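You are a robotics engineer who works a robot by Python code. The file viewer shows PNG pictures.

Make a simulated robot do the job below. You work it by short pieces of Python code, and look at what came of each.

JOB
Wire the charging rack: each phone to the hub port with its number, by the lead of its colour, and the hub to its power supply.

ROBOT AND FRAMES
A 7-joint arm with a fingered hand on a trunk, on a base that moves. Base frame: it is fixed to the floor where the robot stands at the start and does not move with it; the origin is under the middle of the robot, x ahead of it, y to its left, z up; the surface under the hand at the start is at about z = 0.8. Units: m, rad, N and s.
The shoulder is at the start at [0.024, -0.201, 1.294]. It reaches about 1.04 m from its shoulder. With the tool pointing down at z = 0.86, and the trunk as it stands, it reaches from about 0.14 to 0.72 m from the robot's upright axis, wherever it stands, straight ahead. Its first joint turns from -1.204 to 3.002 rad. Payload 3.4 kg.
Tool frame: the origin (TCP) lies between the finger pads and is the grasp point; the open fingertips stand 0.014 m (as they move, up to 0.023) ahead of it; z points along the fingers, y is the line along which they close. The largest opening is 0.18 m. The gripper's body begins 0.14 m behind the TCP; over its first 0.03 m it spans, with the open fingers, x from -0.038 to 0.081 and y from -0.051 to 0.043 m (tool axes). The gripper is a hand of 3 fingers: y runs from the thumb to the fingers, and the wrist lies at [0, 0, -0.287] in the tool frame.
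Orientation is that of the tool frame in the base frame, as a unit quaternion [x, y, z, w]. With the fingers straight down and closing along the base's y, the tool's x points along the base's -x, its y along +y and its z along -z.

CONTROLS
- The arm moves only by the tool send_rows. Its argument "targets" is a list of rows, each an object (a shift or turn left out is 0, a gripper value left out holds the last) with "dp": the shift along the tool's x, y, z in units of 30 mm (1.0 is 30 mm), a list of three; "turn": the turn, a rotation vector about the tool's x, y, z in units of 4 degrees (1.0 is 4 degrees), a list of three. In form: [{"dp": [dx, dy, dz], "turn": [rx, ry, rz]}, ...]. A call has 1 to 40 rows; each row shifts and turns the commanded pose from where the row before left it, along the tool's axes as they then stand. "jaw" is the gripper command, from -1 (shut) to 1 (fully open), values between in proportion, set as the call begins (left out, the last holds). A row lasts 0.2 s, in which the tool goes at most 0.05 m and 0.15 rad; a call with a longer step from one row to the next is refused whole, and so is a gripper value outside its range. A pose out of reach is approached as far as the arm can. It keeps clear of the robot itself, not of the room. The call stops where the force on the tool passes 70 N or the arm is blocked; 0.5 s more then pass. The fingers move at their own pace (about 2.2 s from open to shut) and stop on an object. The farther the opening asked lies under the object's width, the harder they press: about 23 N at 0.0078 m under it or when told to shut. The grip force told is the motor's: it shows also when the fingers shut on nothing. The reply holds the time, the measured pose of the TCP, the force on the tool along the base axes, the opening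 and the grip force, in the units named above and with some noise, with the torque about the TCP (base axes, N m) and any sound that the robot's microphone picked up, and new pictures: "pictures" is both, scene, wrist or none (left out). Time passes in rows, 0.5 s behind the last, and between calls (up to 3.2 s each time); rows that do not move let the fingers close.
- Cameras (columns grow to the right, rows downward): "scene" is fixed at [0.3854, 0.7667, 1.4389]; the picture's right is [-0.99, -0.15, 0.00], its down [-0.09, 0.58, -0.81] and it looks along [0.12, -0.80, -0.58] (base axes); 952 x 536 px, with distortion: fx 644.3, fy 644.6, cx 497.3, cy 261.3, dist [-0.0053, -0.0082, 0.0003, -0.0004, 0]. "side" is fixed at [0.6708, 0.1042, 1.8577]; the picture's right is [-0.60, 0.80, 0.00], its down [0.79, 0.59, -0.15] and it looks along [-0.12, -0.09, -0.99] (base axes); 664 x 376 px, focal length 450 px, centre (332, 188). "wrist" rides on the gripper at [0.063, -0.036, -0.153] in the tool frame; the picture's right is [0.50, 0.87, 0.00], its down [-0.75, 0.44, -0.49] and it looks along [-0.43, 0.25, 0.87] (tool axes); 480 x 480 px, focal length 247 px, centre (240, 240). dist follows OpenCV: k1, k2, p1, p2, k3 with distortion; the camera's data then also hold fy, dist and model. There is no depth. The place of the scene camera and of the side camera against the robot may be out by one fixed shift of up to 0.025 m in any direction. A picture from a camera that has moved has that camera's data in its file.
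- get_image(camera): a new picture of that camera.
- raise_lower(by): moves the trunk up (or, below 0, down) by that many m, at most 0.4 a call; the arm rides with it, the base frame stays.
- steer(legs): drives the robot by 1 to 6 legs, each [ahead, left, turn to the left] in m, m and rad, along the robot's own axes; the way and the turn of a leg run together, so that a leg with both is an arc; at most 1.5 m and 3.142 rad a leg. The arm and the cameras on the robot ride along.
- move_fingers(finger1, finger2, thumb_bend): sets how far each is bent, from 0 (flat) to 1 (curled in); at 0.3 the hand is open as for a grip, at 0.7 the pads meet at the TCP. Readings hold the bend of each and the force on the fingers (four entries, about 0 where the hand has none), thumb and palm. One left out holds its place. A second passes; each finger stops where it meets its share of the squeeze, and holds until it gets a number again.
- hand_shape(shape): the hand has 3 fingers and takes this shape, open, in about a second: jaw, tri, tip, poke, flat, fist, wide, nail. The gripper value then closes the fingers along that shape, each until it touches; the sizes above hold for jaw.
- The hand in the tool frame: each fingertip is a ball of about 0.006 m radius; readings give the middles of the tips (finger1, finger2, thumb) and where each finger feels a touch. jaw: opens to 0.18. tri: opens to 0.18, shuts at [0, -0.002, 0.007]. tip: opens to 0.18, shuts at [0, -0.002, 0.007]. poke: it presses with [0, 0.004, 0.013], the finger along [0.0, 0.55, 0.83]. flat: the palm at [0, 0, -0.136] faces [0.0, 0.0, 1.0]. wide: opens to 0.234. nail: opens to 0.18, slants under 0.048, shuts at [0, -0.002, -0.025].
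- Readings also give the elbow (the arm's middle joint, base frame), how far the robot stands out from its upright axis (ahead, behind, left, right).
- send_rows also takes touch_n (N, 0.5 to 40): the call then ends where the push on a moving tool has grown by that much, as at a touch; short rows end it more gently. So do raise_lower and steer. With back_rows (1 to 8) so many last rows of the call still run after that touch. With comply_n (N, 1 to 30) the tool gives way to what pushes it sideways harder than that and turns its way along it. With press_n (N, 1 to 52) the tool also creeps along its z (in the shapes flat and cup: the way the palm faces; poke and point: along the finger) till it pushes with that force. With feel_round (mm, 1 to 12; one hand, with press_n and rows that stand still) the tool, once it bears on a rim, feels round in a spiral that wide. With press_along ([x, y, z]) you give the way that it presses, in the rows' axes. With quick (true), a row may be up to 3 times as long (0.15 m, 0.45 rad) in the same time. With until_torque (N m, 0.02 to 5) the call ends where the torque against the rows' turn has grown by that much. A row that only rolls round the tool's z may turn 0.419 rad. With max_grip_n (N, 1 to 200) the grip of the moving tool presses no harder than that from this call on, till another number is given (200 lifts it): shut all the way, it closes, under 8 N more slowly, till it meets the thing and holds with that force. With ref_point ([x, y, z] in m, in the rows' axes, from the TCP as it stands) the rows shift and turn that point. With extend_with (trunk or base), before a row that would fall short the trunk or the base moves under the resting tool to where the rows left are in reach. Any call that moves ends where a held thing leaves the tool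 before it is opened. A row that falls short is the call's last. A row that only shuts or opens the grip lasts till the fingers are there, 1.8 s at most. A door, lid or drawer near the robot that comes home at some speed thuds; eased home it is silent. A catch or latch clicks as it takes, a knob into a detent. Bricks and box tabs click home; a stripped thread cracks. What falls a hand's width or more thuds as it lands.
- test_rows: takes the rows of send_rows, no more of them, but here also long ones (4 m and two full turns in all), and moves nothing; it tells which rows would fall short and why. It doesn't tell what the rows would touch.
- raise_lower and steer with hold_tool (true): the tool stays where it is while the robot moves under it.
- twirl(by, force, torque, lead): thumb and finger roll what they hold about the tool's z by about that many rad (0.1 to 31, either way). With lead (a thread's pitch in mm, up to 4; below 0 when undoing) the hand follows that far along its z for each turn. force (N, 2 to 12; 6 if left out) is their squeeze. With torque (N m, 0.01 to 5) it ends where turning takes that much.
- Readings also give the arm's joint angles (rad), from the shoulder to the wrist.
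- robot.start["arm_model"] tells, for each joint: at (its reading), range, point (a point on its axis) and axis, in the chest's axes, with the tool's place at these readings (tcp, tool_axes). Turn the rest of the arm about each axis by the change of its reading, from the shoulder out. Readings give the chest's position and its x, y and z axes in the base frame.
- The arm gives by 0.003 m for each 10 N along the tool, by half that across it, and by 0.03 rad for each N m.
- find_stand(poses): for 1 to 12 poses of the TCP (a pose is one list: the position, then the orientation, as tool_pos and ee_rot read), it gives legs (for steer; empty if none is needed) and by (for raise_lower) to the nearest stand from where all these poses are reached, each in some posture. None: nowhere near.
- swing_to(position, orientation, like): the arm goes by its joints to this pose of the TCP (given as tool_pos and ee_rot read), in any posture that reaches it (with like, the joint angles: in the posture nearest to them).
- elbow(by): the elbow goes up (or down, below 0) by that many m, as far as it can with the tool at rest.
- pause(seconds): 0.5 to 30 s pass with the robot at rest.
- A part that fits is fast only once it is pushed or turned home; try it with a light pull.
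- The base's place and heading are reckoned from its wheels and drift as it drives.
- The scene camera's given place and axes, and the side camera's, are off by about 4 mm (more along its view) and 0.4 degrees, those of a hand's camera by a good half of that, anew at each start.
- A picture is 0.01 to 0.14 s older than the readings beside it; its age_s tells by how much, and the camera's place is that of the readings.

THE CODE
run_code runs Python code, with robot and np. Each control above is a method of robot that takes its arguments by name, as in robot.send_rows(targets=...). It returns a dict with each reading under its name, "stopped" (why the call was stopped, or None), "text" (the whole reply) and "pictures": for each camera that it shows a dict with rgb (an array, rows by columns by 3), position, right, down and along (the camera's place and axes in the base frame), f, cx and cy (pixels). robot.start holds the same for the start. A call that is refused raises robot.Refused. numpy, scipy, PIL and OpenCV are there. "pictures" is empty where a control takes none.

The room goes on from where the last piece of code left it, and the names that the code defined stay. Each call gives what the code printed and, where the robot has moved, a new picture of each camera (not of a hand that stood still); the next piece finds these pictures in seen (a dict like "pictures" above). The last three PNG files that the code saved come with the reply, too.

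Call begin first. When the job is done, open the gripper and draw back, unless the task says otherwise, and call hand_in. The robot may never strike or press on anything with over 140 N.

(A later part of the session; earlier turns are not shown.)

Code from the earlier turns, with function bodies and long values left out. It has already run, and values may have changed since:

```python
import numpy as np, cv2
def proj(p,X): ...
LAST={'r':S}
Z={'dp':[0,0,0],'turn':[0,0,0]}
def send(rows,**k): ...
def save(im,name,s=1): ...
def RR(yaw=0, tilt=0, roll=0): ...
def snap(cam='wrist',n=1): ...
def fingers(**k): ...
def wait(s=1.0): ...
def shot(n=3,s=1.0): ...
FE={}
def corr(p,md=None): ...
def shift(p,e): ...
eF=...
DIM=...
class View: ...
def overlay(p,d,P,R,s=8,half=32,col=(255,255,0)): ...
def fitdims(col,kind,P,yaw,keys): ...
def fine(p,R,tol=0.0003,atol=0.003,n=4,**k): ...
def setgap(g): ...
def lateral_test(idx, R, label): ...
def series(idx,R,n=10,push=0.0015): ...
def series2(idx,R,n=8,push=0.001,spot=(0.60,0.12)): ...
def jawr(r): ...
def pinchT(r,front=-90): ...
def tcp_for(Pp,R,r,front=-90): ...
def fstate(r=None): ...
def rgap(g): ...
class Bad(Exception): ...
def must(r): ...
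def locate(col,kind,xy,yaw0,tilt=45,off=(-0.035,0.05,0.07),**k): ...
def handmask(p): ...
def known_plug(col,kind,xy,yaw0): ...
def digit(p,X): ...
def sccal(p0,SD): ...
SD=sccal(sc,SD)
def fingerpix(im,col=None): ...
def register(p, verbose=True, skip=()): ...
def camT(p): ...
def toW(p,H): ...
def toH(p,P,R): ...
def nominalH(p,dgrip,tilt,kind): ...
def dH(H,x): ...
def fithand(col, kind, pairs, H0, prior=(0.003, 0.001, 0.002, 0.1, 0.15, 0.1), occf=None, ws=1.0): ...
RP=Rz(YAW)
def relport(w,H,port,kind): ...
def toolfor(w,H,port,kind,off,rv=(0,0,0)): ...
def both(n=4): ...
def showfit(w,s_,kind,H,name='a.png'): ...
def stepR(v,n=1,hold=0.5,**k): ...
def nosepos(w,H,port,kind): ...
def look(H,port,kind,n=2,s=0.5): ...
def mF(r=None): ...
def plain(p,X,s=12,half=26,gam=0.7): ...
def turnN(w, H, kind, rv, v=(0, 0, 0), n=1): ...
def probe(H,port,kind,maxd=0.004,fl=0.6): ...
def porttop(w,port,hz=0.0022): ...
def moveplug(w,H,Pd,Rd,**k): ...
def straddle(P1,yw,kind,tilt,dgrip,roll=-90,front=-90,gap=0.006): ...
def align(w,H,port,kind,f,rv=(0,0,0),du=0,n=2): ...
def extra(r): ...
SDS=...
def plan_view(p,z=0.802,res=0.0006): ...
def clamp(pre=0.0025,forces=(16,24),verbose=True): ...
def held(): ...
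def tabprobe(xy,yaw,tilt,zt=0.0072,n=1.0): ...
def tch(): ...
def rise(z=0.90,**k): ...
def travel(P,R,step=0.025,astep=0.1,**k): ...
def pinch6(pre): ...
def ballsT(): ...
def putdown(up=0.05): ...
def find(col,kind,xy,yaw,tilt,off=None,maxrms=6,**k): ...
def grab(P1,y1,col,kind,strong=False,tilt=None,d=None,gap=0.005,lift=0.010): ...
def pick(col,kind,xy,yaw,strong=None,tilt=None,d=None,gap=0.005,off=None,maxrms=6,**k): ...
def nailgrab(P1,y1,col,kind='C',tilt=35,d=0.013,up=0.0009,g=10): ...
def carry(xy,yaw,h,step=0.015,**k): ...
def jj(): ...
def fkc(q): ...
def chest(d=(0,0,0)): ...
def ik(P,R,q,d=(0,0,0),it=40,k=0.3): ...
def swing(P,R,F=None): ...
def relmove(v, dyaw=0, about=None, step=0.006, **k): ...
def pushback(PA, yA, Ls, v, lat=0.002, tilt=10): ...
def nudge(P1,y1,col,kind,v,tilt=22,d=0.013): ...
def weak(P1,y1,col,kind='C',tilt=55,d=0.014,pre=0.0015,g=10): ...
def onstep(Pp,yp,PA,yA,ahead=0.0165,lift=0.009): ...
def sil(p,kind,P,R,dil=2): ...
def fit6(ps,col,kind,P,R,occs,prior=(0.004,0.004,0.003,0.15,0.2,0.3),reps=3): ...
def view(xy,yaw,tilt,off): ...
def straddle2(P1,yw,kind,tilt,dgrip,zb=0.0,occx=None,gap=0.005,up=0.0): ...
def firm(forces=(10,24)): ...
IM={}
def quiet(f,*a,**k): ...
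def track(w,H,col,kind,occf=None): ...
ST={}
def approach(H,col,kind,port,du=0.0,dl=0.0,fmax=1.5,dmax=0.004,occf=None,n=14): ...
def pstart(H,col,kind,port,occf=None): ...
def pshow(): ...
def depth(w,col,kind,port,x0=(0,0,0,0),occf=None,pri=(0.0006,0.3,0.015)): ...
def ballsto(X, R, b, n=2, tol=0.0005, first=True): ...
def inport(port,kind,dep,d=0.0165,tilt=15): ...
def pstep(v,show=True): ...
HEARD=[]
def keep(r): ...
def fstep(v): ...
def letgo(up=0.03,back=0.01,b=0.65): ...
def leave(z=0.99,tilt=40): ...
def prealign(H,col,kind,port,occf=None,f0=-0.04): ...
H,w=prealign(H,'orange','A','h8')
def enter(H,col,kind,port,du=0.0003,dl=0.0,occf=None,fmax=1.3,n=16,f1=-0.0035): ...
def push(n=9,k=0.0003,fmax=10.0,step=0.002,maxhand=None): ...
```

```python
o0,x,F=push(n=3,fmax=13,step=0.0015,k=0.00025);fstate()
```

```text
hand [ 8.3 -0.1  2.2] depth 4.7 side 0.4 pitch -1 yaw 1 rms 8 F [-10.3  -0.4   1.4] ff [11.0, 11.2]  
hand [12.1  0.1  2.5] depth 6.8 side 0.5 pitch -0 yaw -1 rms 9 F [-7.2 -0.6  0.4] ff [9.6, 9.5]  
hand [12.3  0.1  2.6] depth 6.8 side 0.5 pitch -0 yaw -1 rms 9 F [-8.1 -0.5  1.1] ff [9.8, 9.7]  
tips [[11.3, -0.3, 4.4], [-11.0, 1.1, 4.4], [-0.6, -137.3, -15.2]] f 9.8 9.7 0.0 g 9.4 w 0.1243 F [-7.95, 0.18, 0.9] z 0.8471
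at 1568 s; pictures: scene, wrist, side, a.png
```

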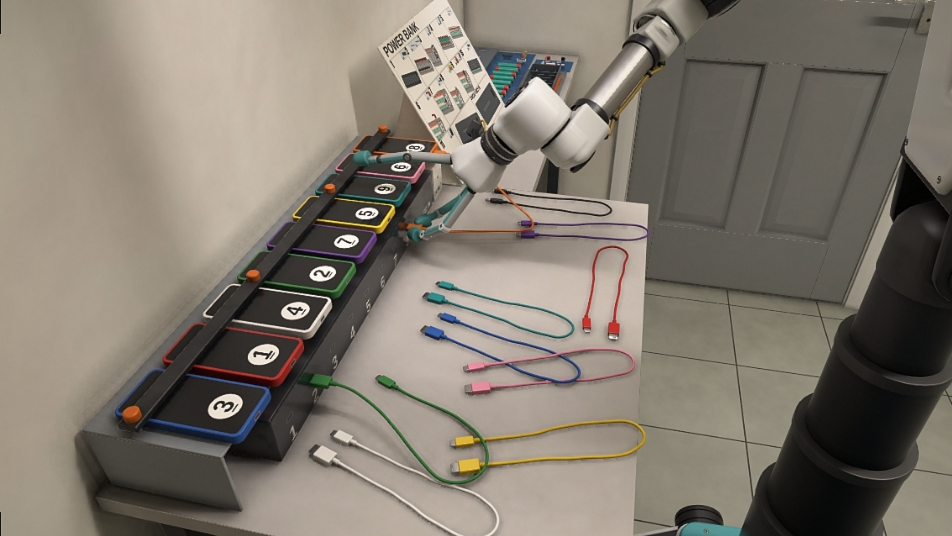

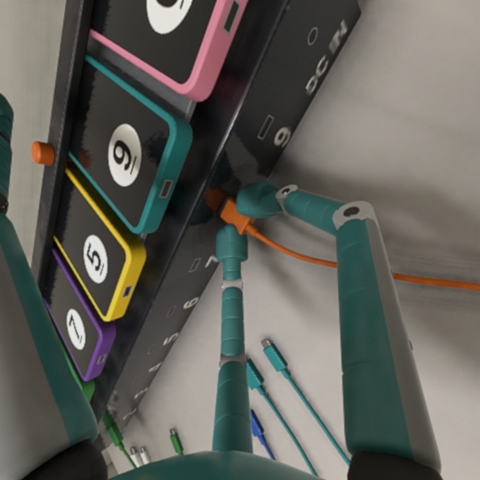

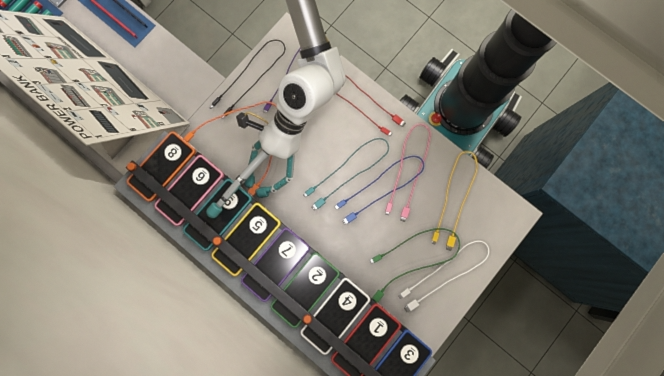

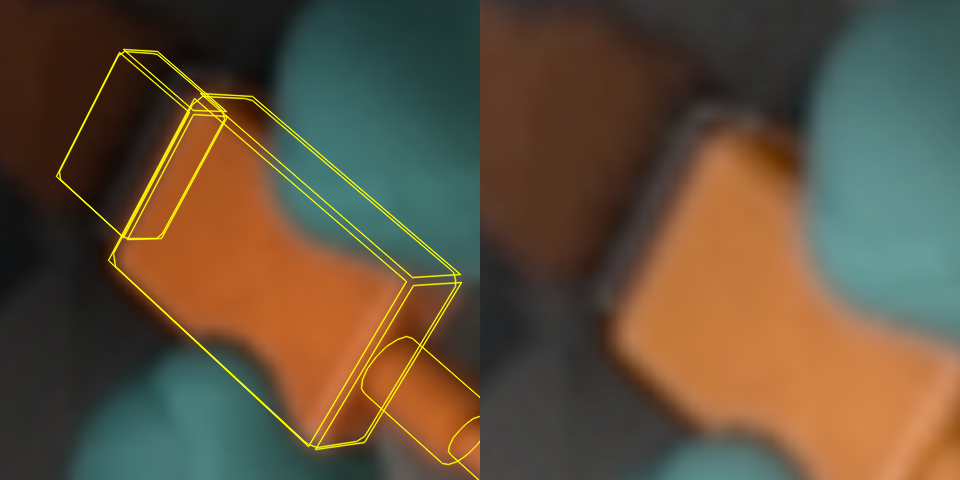

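```python
o0,x,F=push(n=3,fmax=12,step=0.0015,k=0.00015);fstate();print(LAST['r'].get('touch'))
```

```text
hand [13.1  0.3  2.7] depth 7.1 side 0.5 pitch 0 yaw -1 rms 9 F [-9.2 -0.4  1. ] ff [10.3, 10.0]  
   HEARD snap at 1570.0
hand [15.   0.1  1.7] depth 9.2 side 0.5 pitch -1 yaw 0 rms 9 F [-9.  -0.6  2.1] ff [10.5, 10.0] {'heard': 'snap'} 
tips [[11.3, -0.3, 4.4], [-11.0, 1.1, 4.4], [-0.6, -137.3, -15.2]] f 10.5 10.0 0.0 g 9.4 w 0.1242 F [-8.85, 0.12, 1.94] z 0.8479
[[0.008, 0.0003, 0.0039], [-0.0076, 0.0018, 0.0054], None]
at 1571 s; pictures: scene, wrist, side, a.png
```

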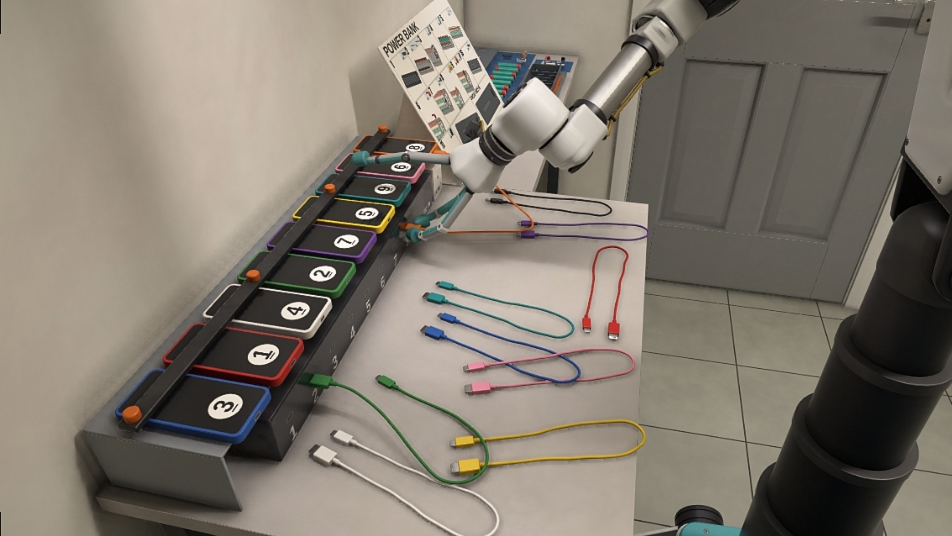

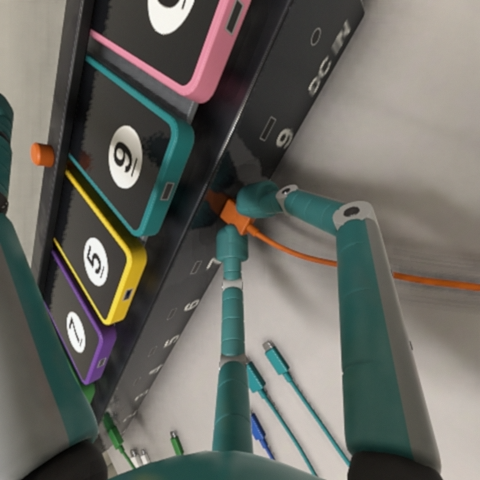

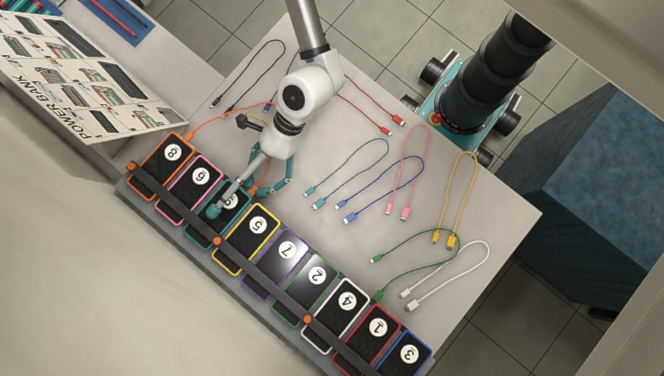

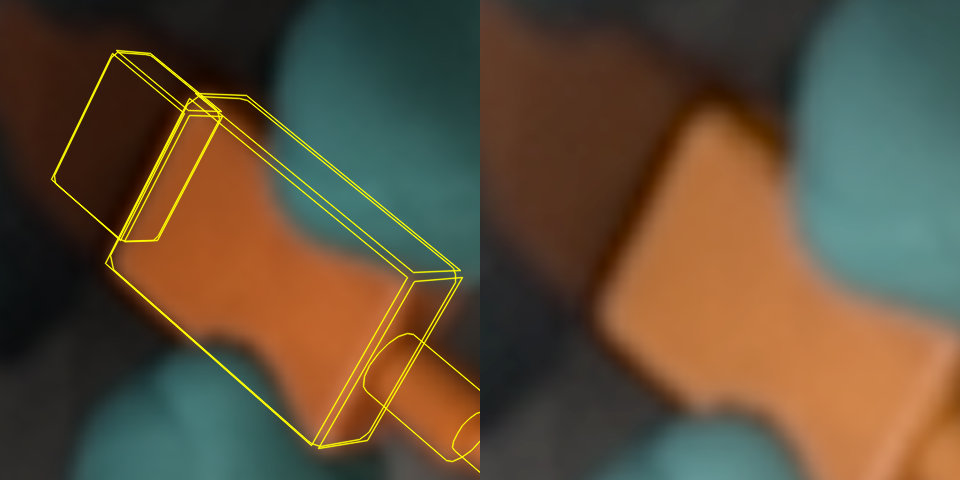

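```python
def finish(tilt=45,pull=2.5,b=None):
    t=np.tan(np.radians(tilt))*0.45;b=b or (0.63 if ST['kind']=='A' else 0.65)
    F=mF(wait(0.5))-ST['F0'];trim=lambda F:np.array([0,np.clip(0.0004*F[1],-0.0008,0.0008),np.clip(0.0003*F[2],-0.0008,0.0008)])
    for i in range(9):
        s=0.003 if F[0]<-2 else 0.0013;F=fstep(np.array([-s,0,-s*t*0.6])+trim(F))
        if F[0]>pull: break
    if F[0]<pull: raise Bad('no hold')
    for i in range(7):
        F=fstep(np.array([0.0018,0,0.0018*t*0.6])+trim(F))
        if F[0]<-3.5: break
    letgo(up=0.03,back=0.025 if tilt>30 else 0.01,b=b)
    w=register(corr(shot(3,0.5)),False);s_=shift(snap('scene',5),SD);P0=FE[ST['port']]
    save(np.hstack([overlay(w,DIM[ST['kind']],P0,RP,10,32),plain(w,P0-0.008*eF,10,32),plain(s_,P0-0.008*eF,16,20)]),'a.png');DONE.append(ST['port'])
DONE=['h2','porange']
finish();leave(z=0.97);jj();travel([0.52,-0.20,1.0],RR(-10,35,-90));wait(0.5);save(plan_view(shift(snap('side',6),SDS)),'b.png')
```

```text
F [-6.6 -0.9  1.4] [10.0, 9.4]
  F [-2.6 -0.4 -0.6] [9.5, 9.4]
  F [ 0.7 -0.2 -0.1] [9.2, 9.3]
  F [1.8 0.6 0.1] [9.0, 9.4]
  F [ 3.5 -0.2  0. ] [9.0, 9.3]
  F [ 1.  -0.2  0.3] [9.4, 9.5]
  F [-2.5 -0.3 -0.1] [10.2, 10.0]
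  F [-5.1 -1.   0.6] [10.7, 10.1]
tips [[19.3, 10.7, 6.8], [-19.2, 11.3, 6.9], [-0.6, -137.3, -15.2]] f 0.0 0.0 0.0 g 0.0 w 0.1365 F [0.25, -0.01, 0.29] z 0.8469
q [0.85, 1.26, -1.58, 2.37, 0.15, -1.14, -1.6] elbow [0.15, -0.4, 1.27]
at 1595 s; pictures: scene, wrist, side, a.png, b.png
```

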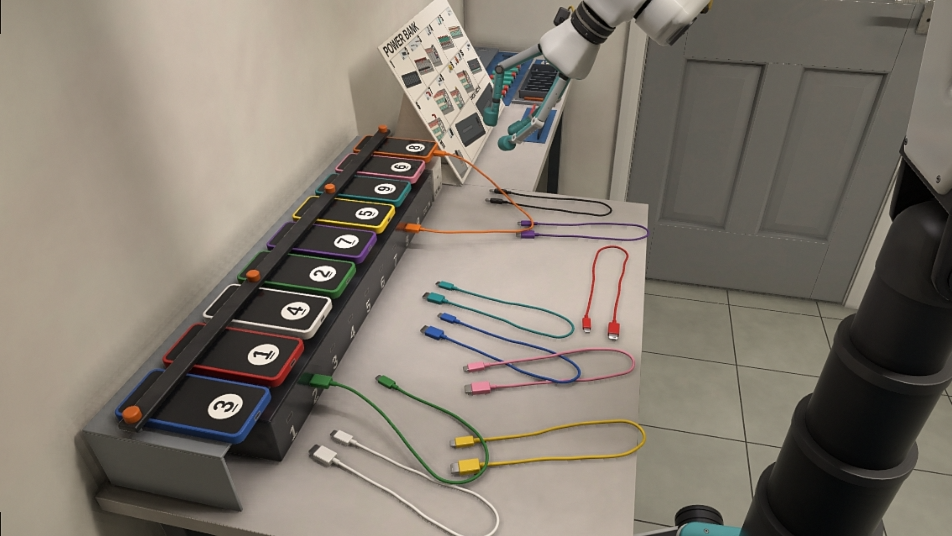

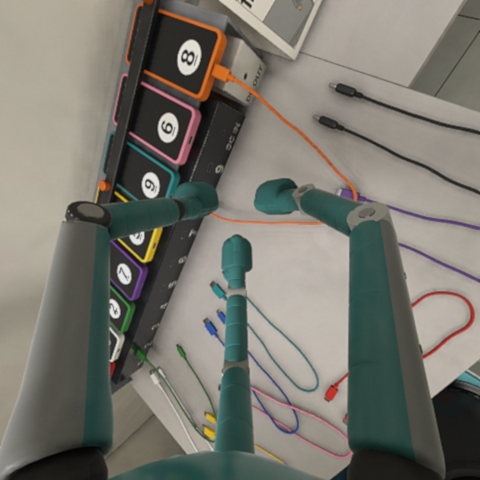

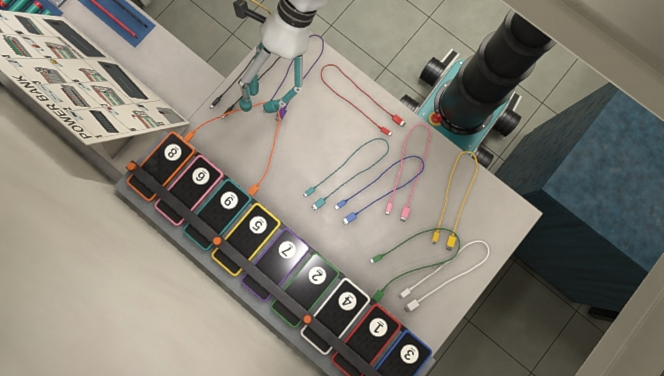

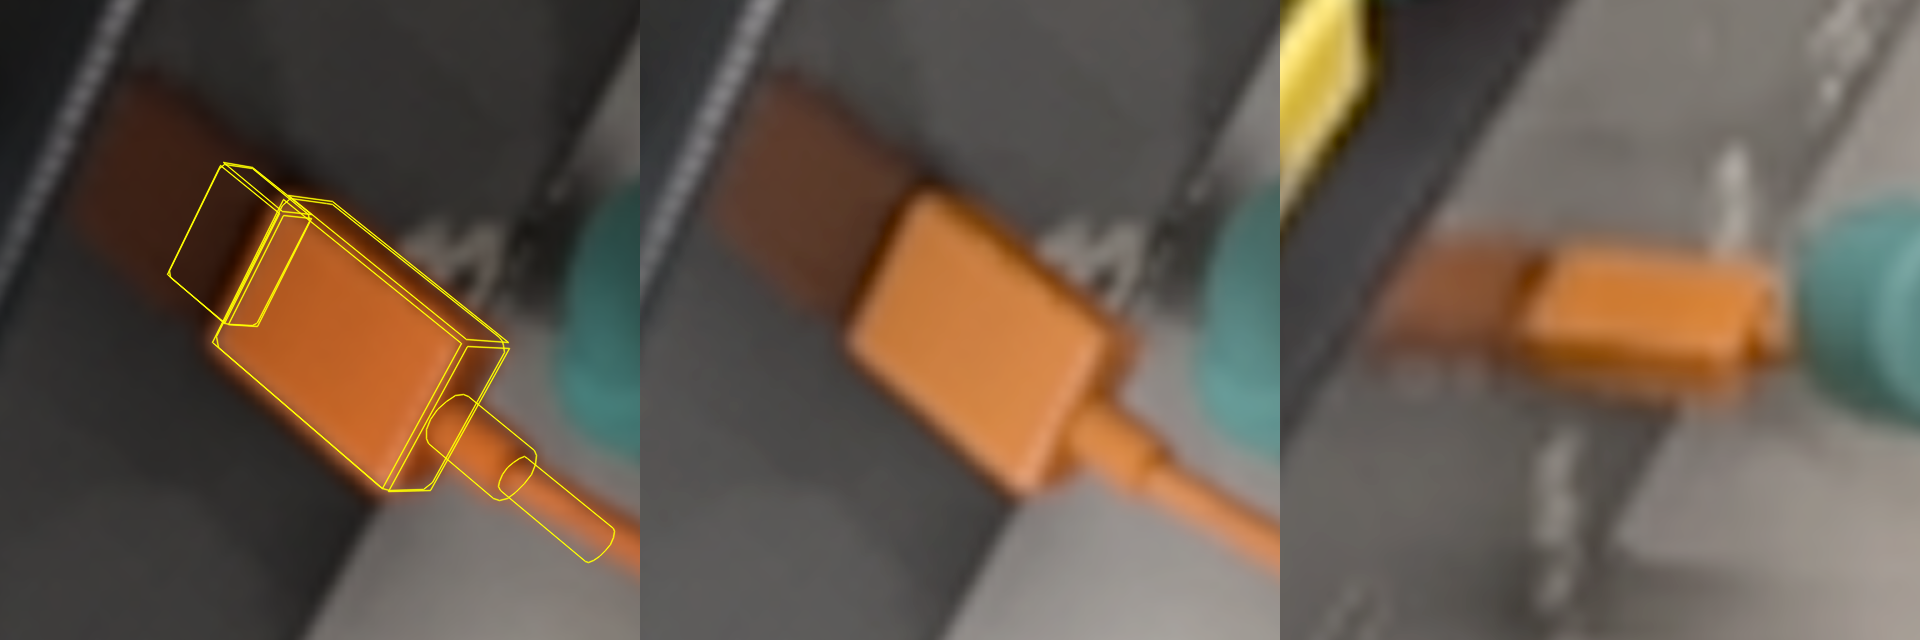

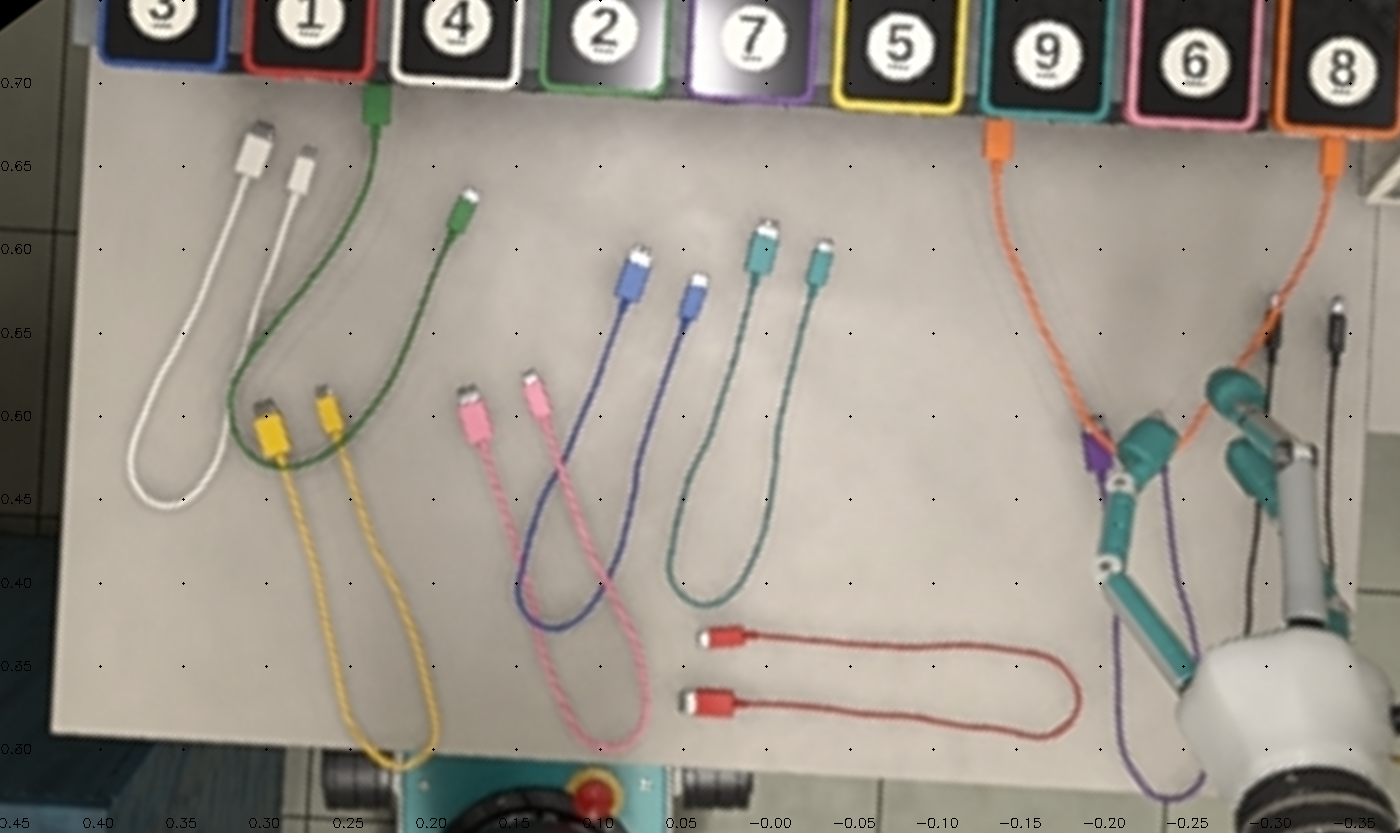

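```python
import inspect
sv=shift(snap('side',6),SDS);save(plan_view(sv),'plan.png');sc=snap('scene',5);save(sc['rgb'],'scene.png',2)
```

```text
at 1595 s; pictures: plan.png, scene.png
```

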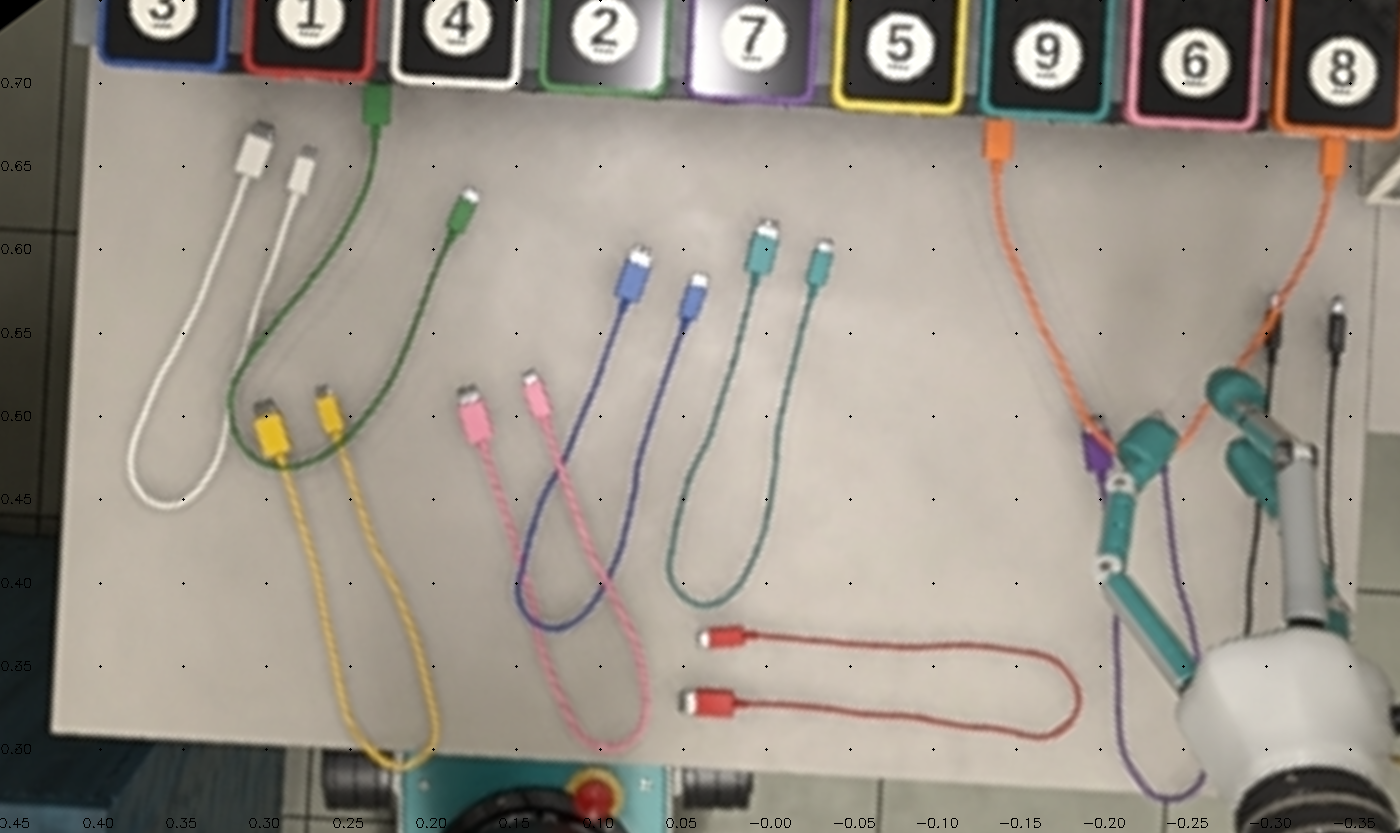

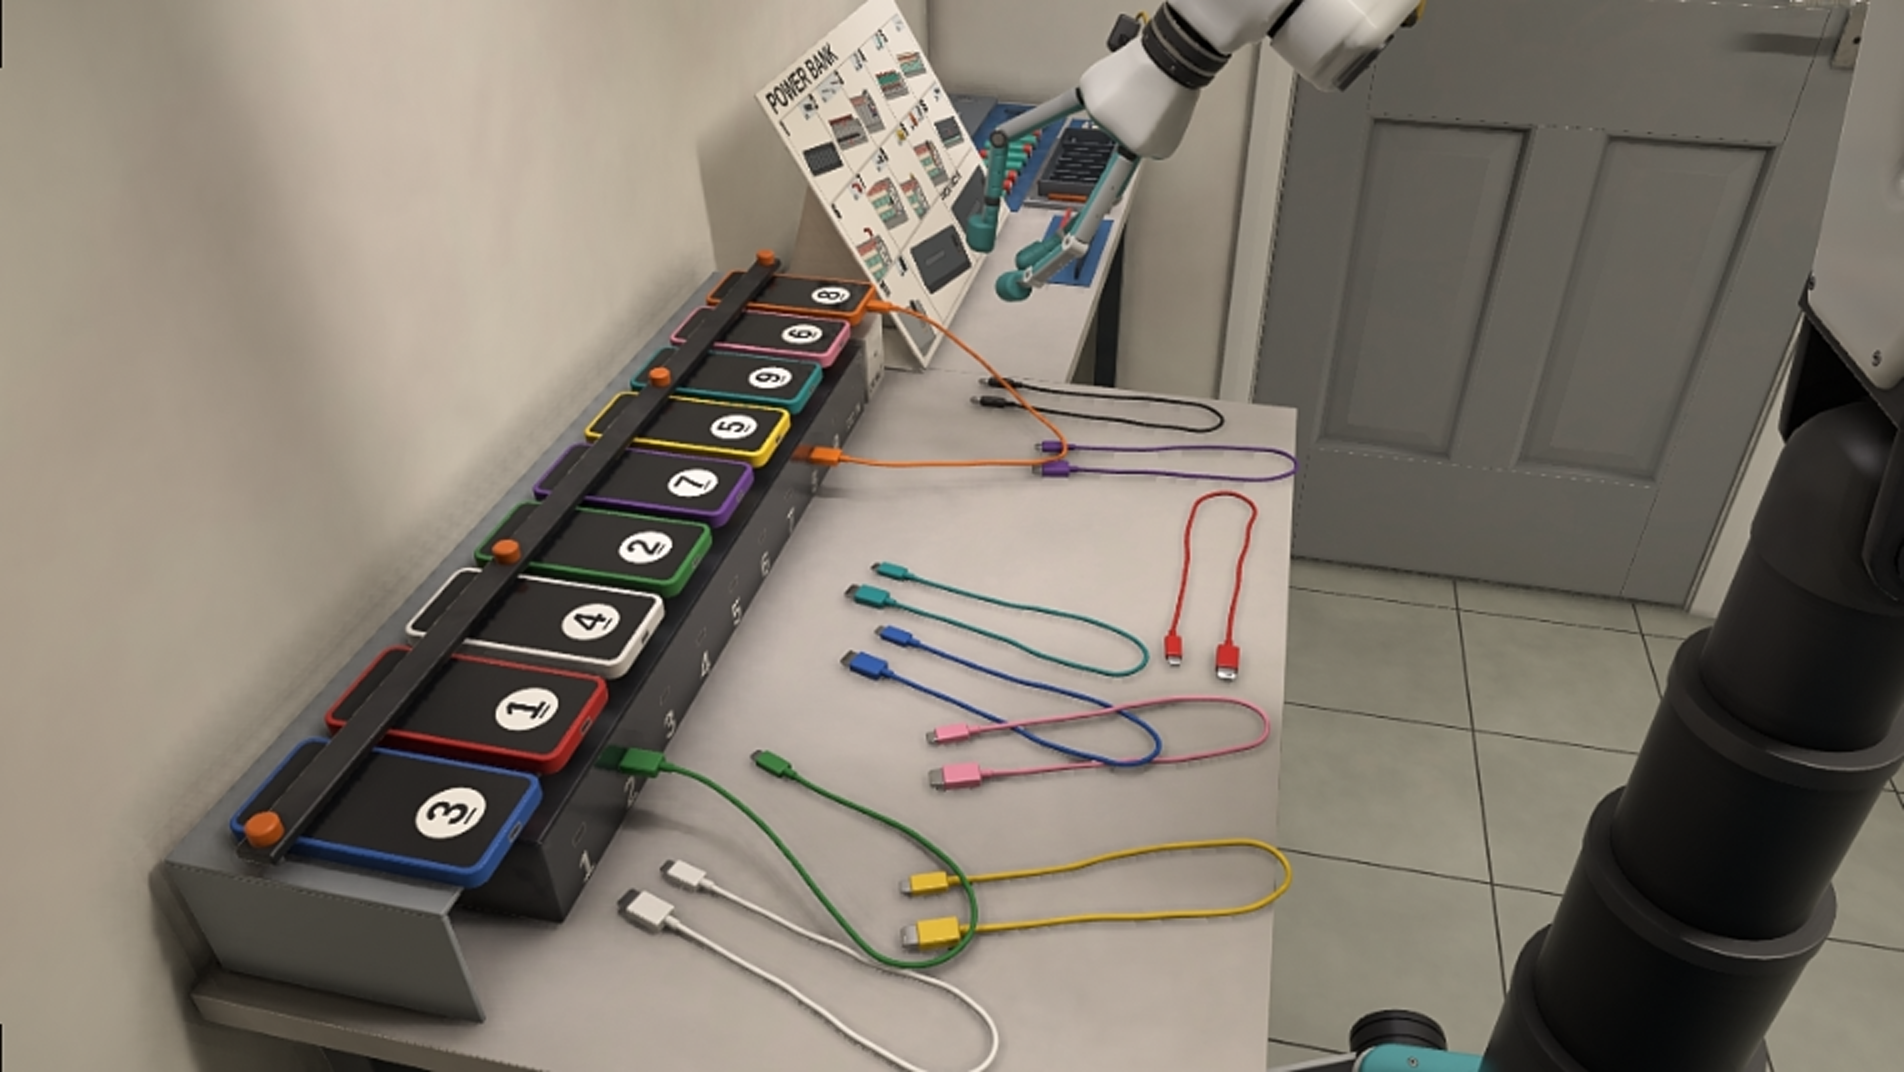

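```python
print(list(IM.keys()))
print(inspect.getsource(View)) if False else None
send([Z],max_grip_n=10);fingers(thumb_bend=0.0);fingers(thumb_bend=0.0)
MASKS=[]
for b in (0.655,0.665,0.672,0.679,0.686):
    fingers(finger1=b,finger2=b);fingers(finger1=b,finger2=b);p=shot(2,0.5);T=np.array(p['r']['fingertips']);print(b,(T*1000).round(1).tolist())
    MASKS.append((T,p))
save(np.hstack([cv2.resize(MASKS[i][1]['rgb'],(640,640)) for i in(0,4)]+[cv2.resize(ST['w']['rgb'],(640,640))]),'a.png')
print(np.array(ST['w']['r']['fingertips']))
```

```text
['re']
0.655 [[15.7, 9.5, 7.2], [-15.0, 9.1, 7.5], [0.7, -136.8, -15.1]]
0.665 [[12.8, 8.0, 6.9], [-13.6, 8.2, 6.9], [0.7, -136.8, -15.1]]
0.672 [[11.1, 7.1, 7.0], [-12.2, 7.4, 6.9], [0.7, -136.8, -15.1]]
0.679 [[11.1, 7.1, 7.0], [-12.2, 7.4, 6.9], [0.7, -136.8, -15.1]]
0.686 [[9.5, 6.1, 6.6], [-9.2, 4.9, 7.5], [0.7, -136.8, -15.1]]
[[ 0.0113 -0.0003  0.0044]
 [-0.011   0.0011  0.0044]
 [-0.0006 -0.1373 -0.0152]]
at 1610 s; pictures: scene, wrist, side, a.png
```

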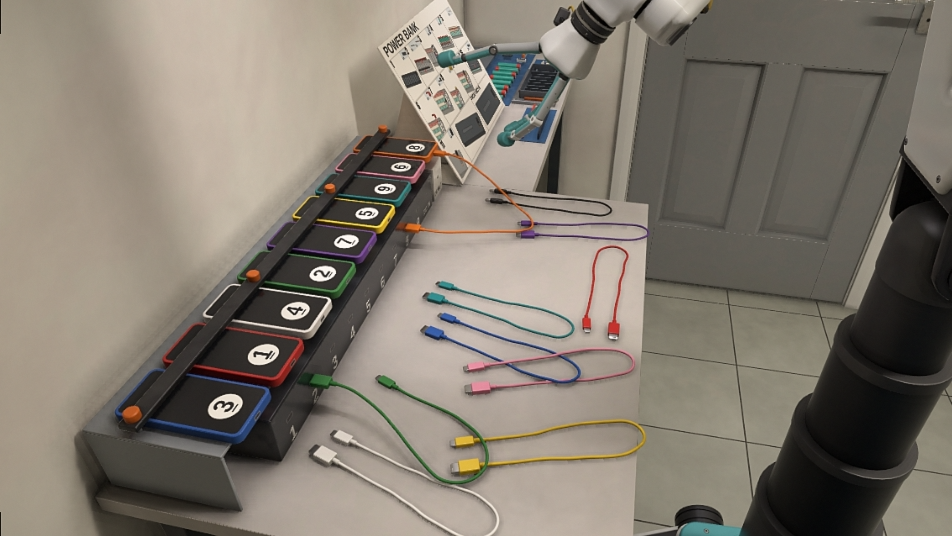

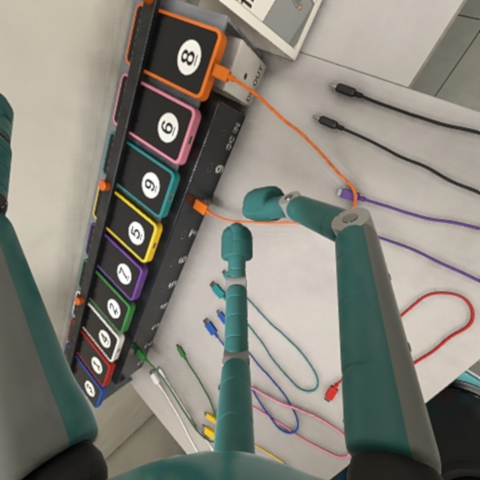

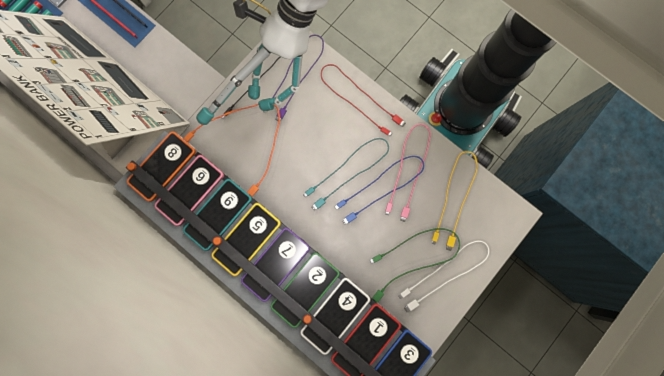

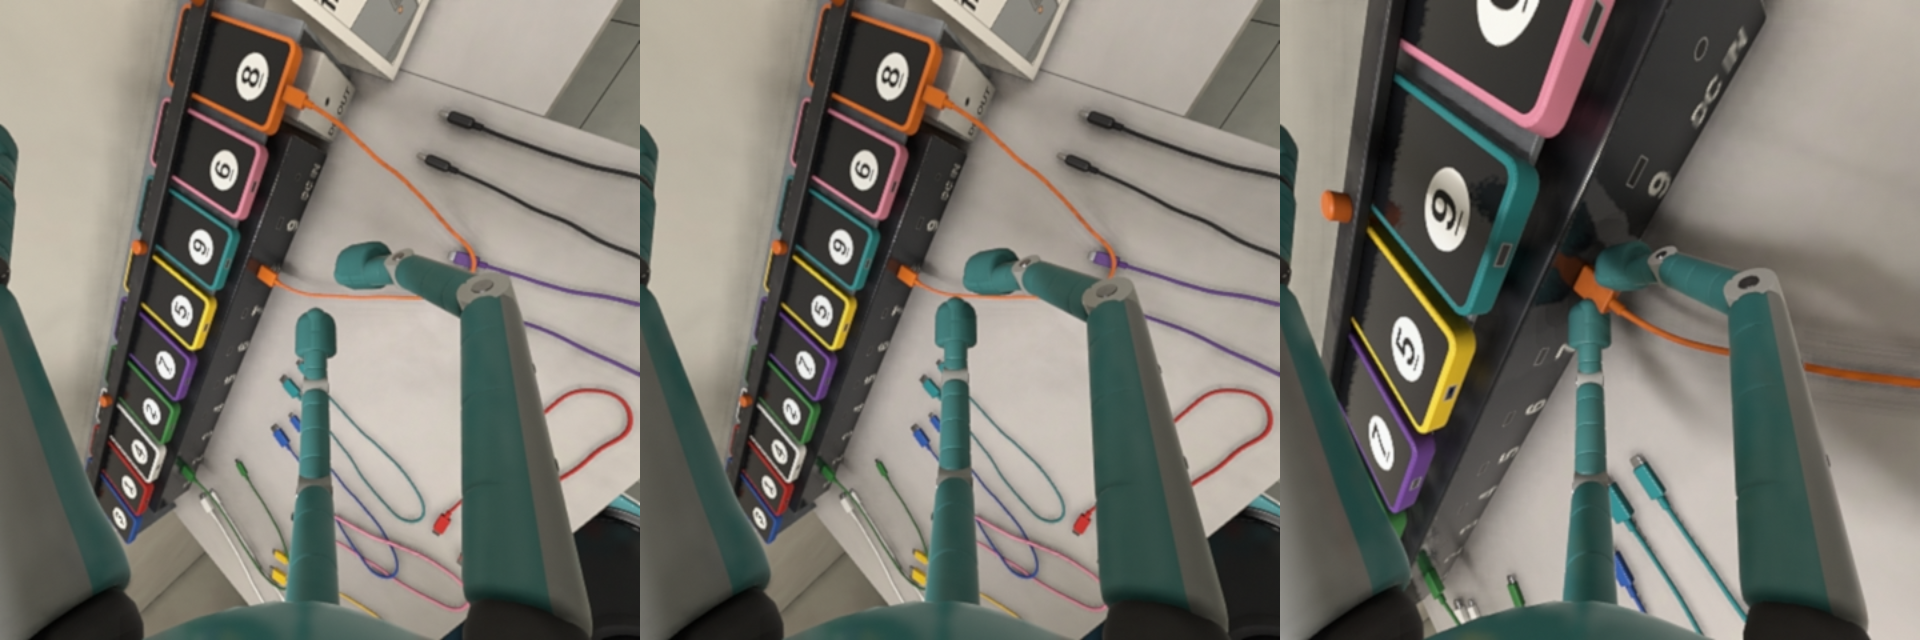

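```python
REFW=ST['w'];m=fingerpix(REFW['rgb']);
def tipuv(p):
    P,R=p['tool'];X=P+R.apply(np.array(p['r']['fingertips']))+(p['e'][:3] if 'e' in p else 0);return proj(p,X)
uvr=tipuv(REFW);yy,xx=np.mgrid[:480,:480]
near=[np.hypot(xx-u,yy-v) for u,v in uvr[:2]]
REFM=[(m*((near[i]<near[1-i])&(near[i]<60))).astype(np.uint8) for i in range(2)]
def handmask2(p,r=None):
    r=r or p.get('r') or LAST['r'];P,R=p['tool'];T=np.array(r['fingertips']);m=np.zeros(p['rgb'].shape[:2],np.uint8)
    for t,a in zip(T,(30,150,-90)):
        e=np.array([np.cos(np.radians(a)),np.sin(np.radians(a)),0]);ez=np.array([0,0,1.]);rr=t@e
        j1=t+0.030*e-0.032*ez;j2=np.array(e)*(0.047+0.55*rr)-0.079*ez;j3=0.028*e-0.14*ez
        for A,B,ra in[(t+0.007*e+0.002*ez,t+0.017*e-0.008*ez,0.0115),(t,j1,0.007),(j1,j2,0.008),(j2,j3,0.010)]:
            for s in np.linspace(0,1,12):
                X=P+R.apply(A+(B-A)*s);z=(X-p['position'])@p['along']
                if z>0.02: cv2.circle(m,tuple(np.round(proj(p,X)).astype(int).tolist()),int(ra*p['f']/z*1.05+1),1,-1)
    return m
def tealmask(p):
    if p['rgb'].shape[0]!=480: return handmask2(p)
    uv=tipuv(p);o=np.zeros((480,480),np.uint8)
    for i in range(2):
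        d=uv[i]-uvr[i];o=np.maximum(o,cv2.warpAffine(REFM[i],np.float32([[1,0,d[0]],[0,1,d[1]]]),(480,480),flags=cv2.INTER_NEAREST))
    return o
p=corr(MASKS[4][1]);mm=tealmask(p);im=p['rgb'].copy();cs,_=cv2.findContours(mm,cv2.RETR_LIST,cv2.CHAIN_APPROX_NONE);cv2.drawContours(im,cs,-1,(255,0,0),1)
save(im[170:290,190:310],'b.png',6)
send([Z]*10,jaw=jawr(0.021),max_grip_n=30)
travel([0.50,-0.02,0.97],RR(-14,45,-90),step=0.02);jj()
PA,yA=find('teal','A',(0.598,0.003),-14,45,maxrms=12)
PC,yC=find('teal','C',(0.588,-0.032),-12,55,maxrms=12);jj()
```

```text
q [0.82, 0.89, -1.68, 2.41, -0.03, -1.69, -1.33] elbow [0.24, -0.32, 1.19]
located teal A [0.609  0.0001 0.8025] -14.4 rms 3.6 hidden corners 0
located teal C [ 0.6003 -0.0341  0.8018] -15.6 rms 4.2 hidden corners 0
q [0.7, 0.67, -1.8, 1.93, -0.35, -1.5, -1.16] elbow [0.25, -0.26, 1.12]
at 1621 s; pictures: scene, wrist, side, b.png, loc.png
```

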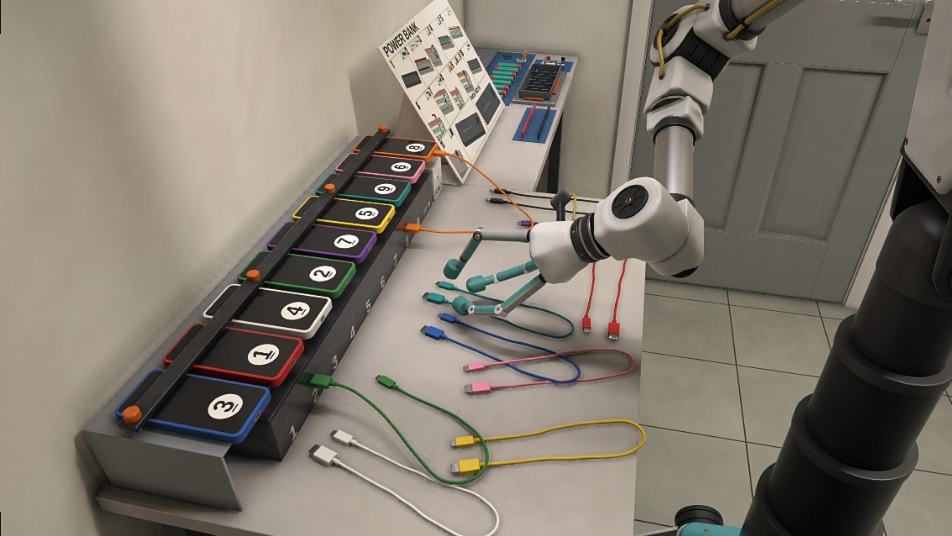

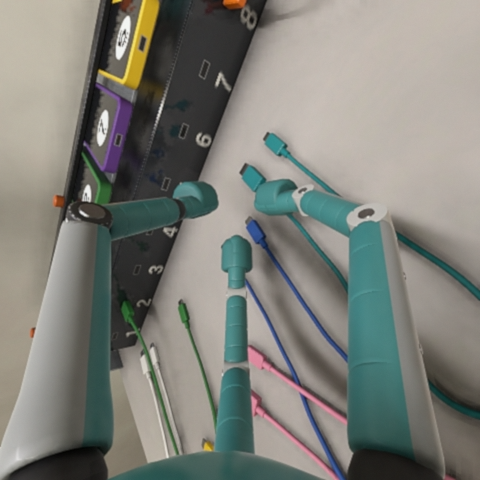

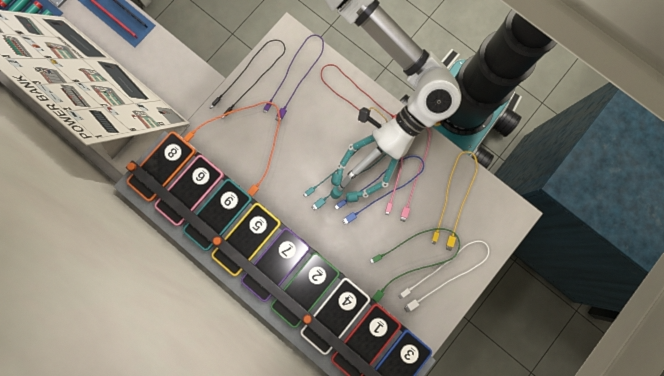

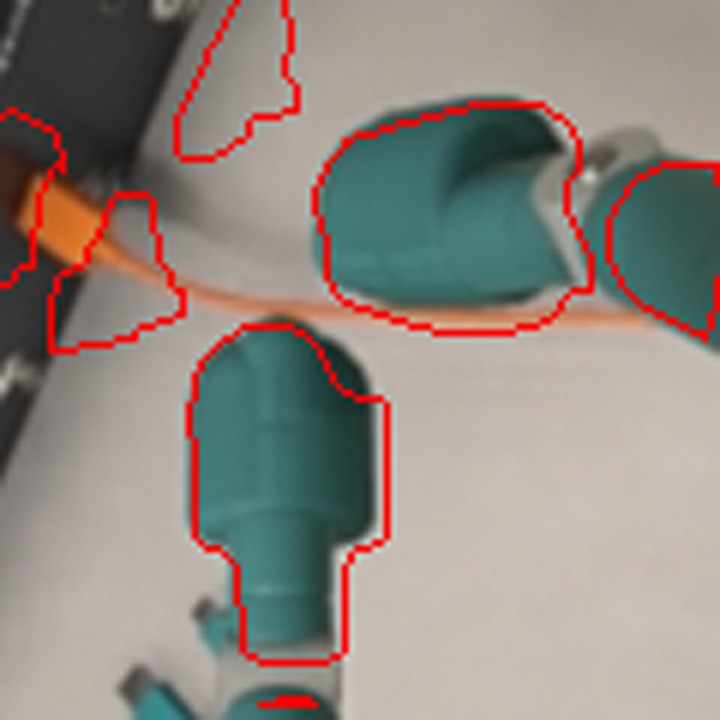

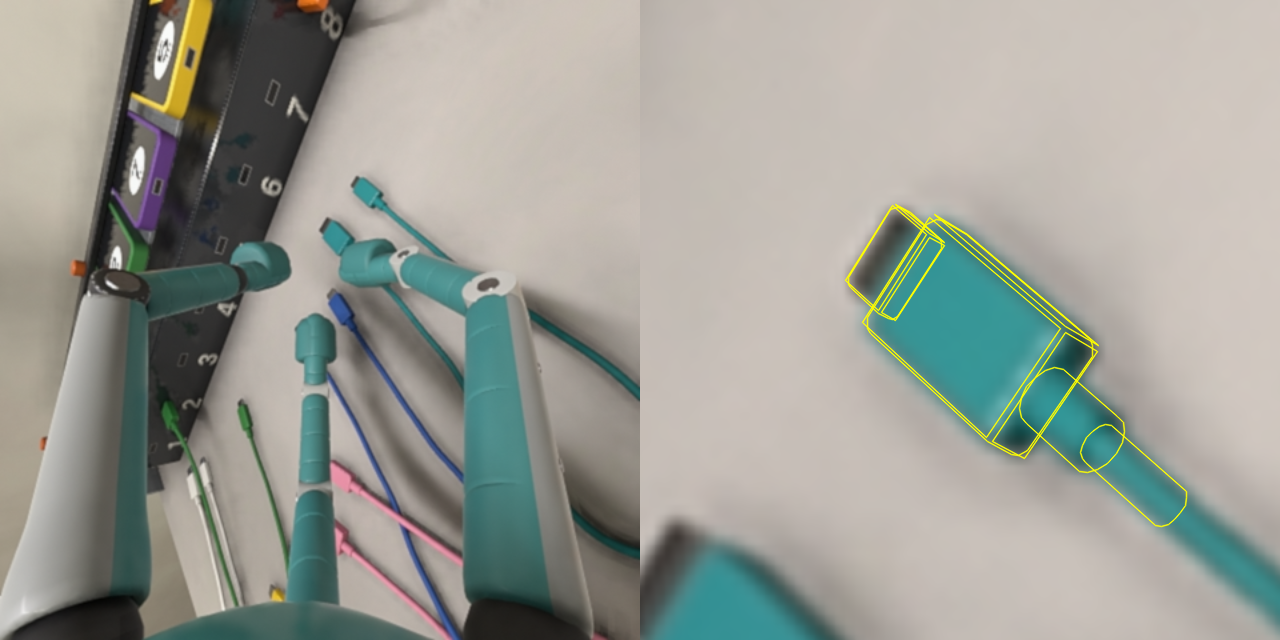

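```python
REFW=corr(MASKS[4][1]);m=fingerpix(REFW['rgb']);uvr=tipuv(REFW)
n_,lab=cv2.connectedComponents(m);near=[np.hypot(xx-u,yy-v) for u,v in uvr[:2]]
ids=[lab[int(round(v)),int(round(u))] for u,v in uvr[:2]];print(ids)
REFM=[((lab==ids[i])&(near[i]<near[1-i])&(near[i]<60)).astype(np.uint8) for i in range(2)]
REFM=[cv2.fillConvexPoly(np.zeros((480,480),np.uint8),cv2.convexHull(np.argwhere(k)[:,::-1].astype(np.int32)),1) for k in REFM]
weak(PC,yC,'teal',d=0.013);tch()
p=corr(shot(2,0.5));save(np.hstack([plain(p,PC,10,32),plain(shift(snap('scene',4),SD),PC,16,20)]),'a.png')
```

```text
[np.int32(5), np.int32(8)]
recheck [-0.2  0.6  0. ] -0.3 8.2
down True [0.8081 0.8079 0.8287]
tips [[14.3, 8.0, 7.6], [-13.4, 7.6, 7.6], [0.0, -39.5, 7.2]] f 0.1 0.1 0.0 g 0.1 w 0.0347 F [-0.03, 0.19, 0.18] z 0.819
tips [[8.5, 2.3, 5.0], [-7.8, 3.0, 4.5], [0.0, -39.5, 7.2]] f 4.7 4.5 0.0 g 4.3 w 0.0276 F [0.11, 0.11, 0.05] z 0.819
tips [[8.5, 2.3, 5.0], [-7.8, 3.0, 4.5], [-0.2, -45.1, 7.8]] f 4.7 4.5 0.1 g 4.4 w 0.0325 F [0.04, 0.06, 0.21] z 0.819
   touch [[6.1, 4.9, 12.1], [-6.0, 6.1, 11.6]] below centre [6.2 6.6] tip z [0.8142 0.814 ]
at 1635 s; pictures: scene, wrist, side, a.png
```

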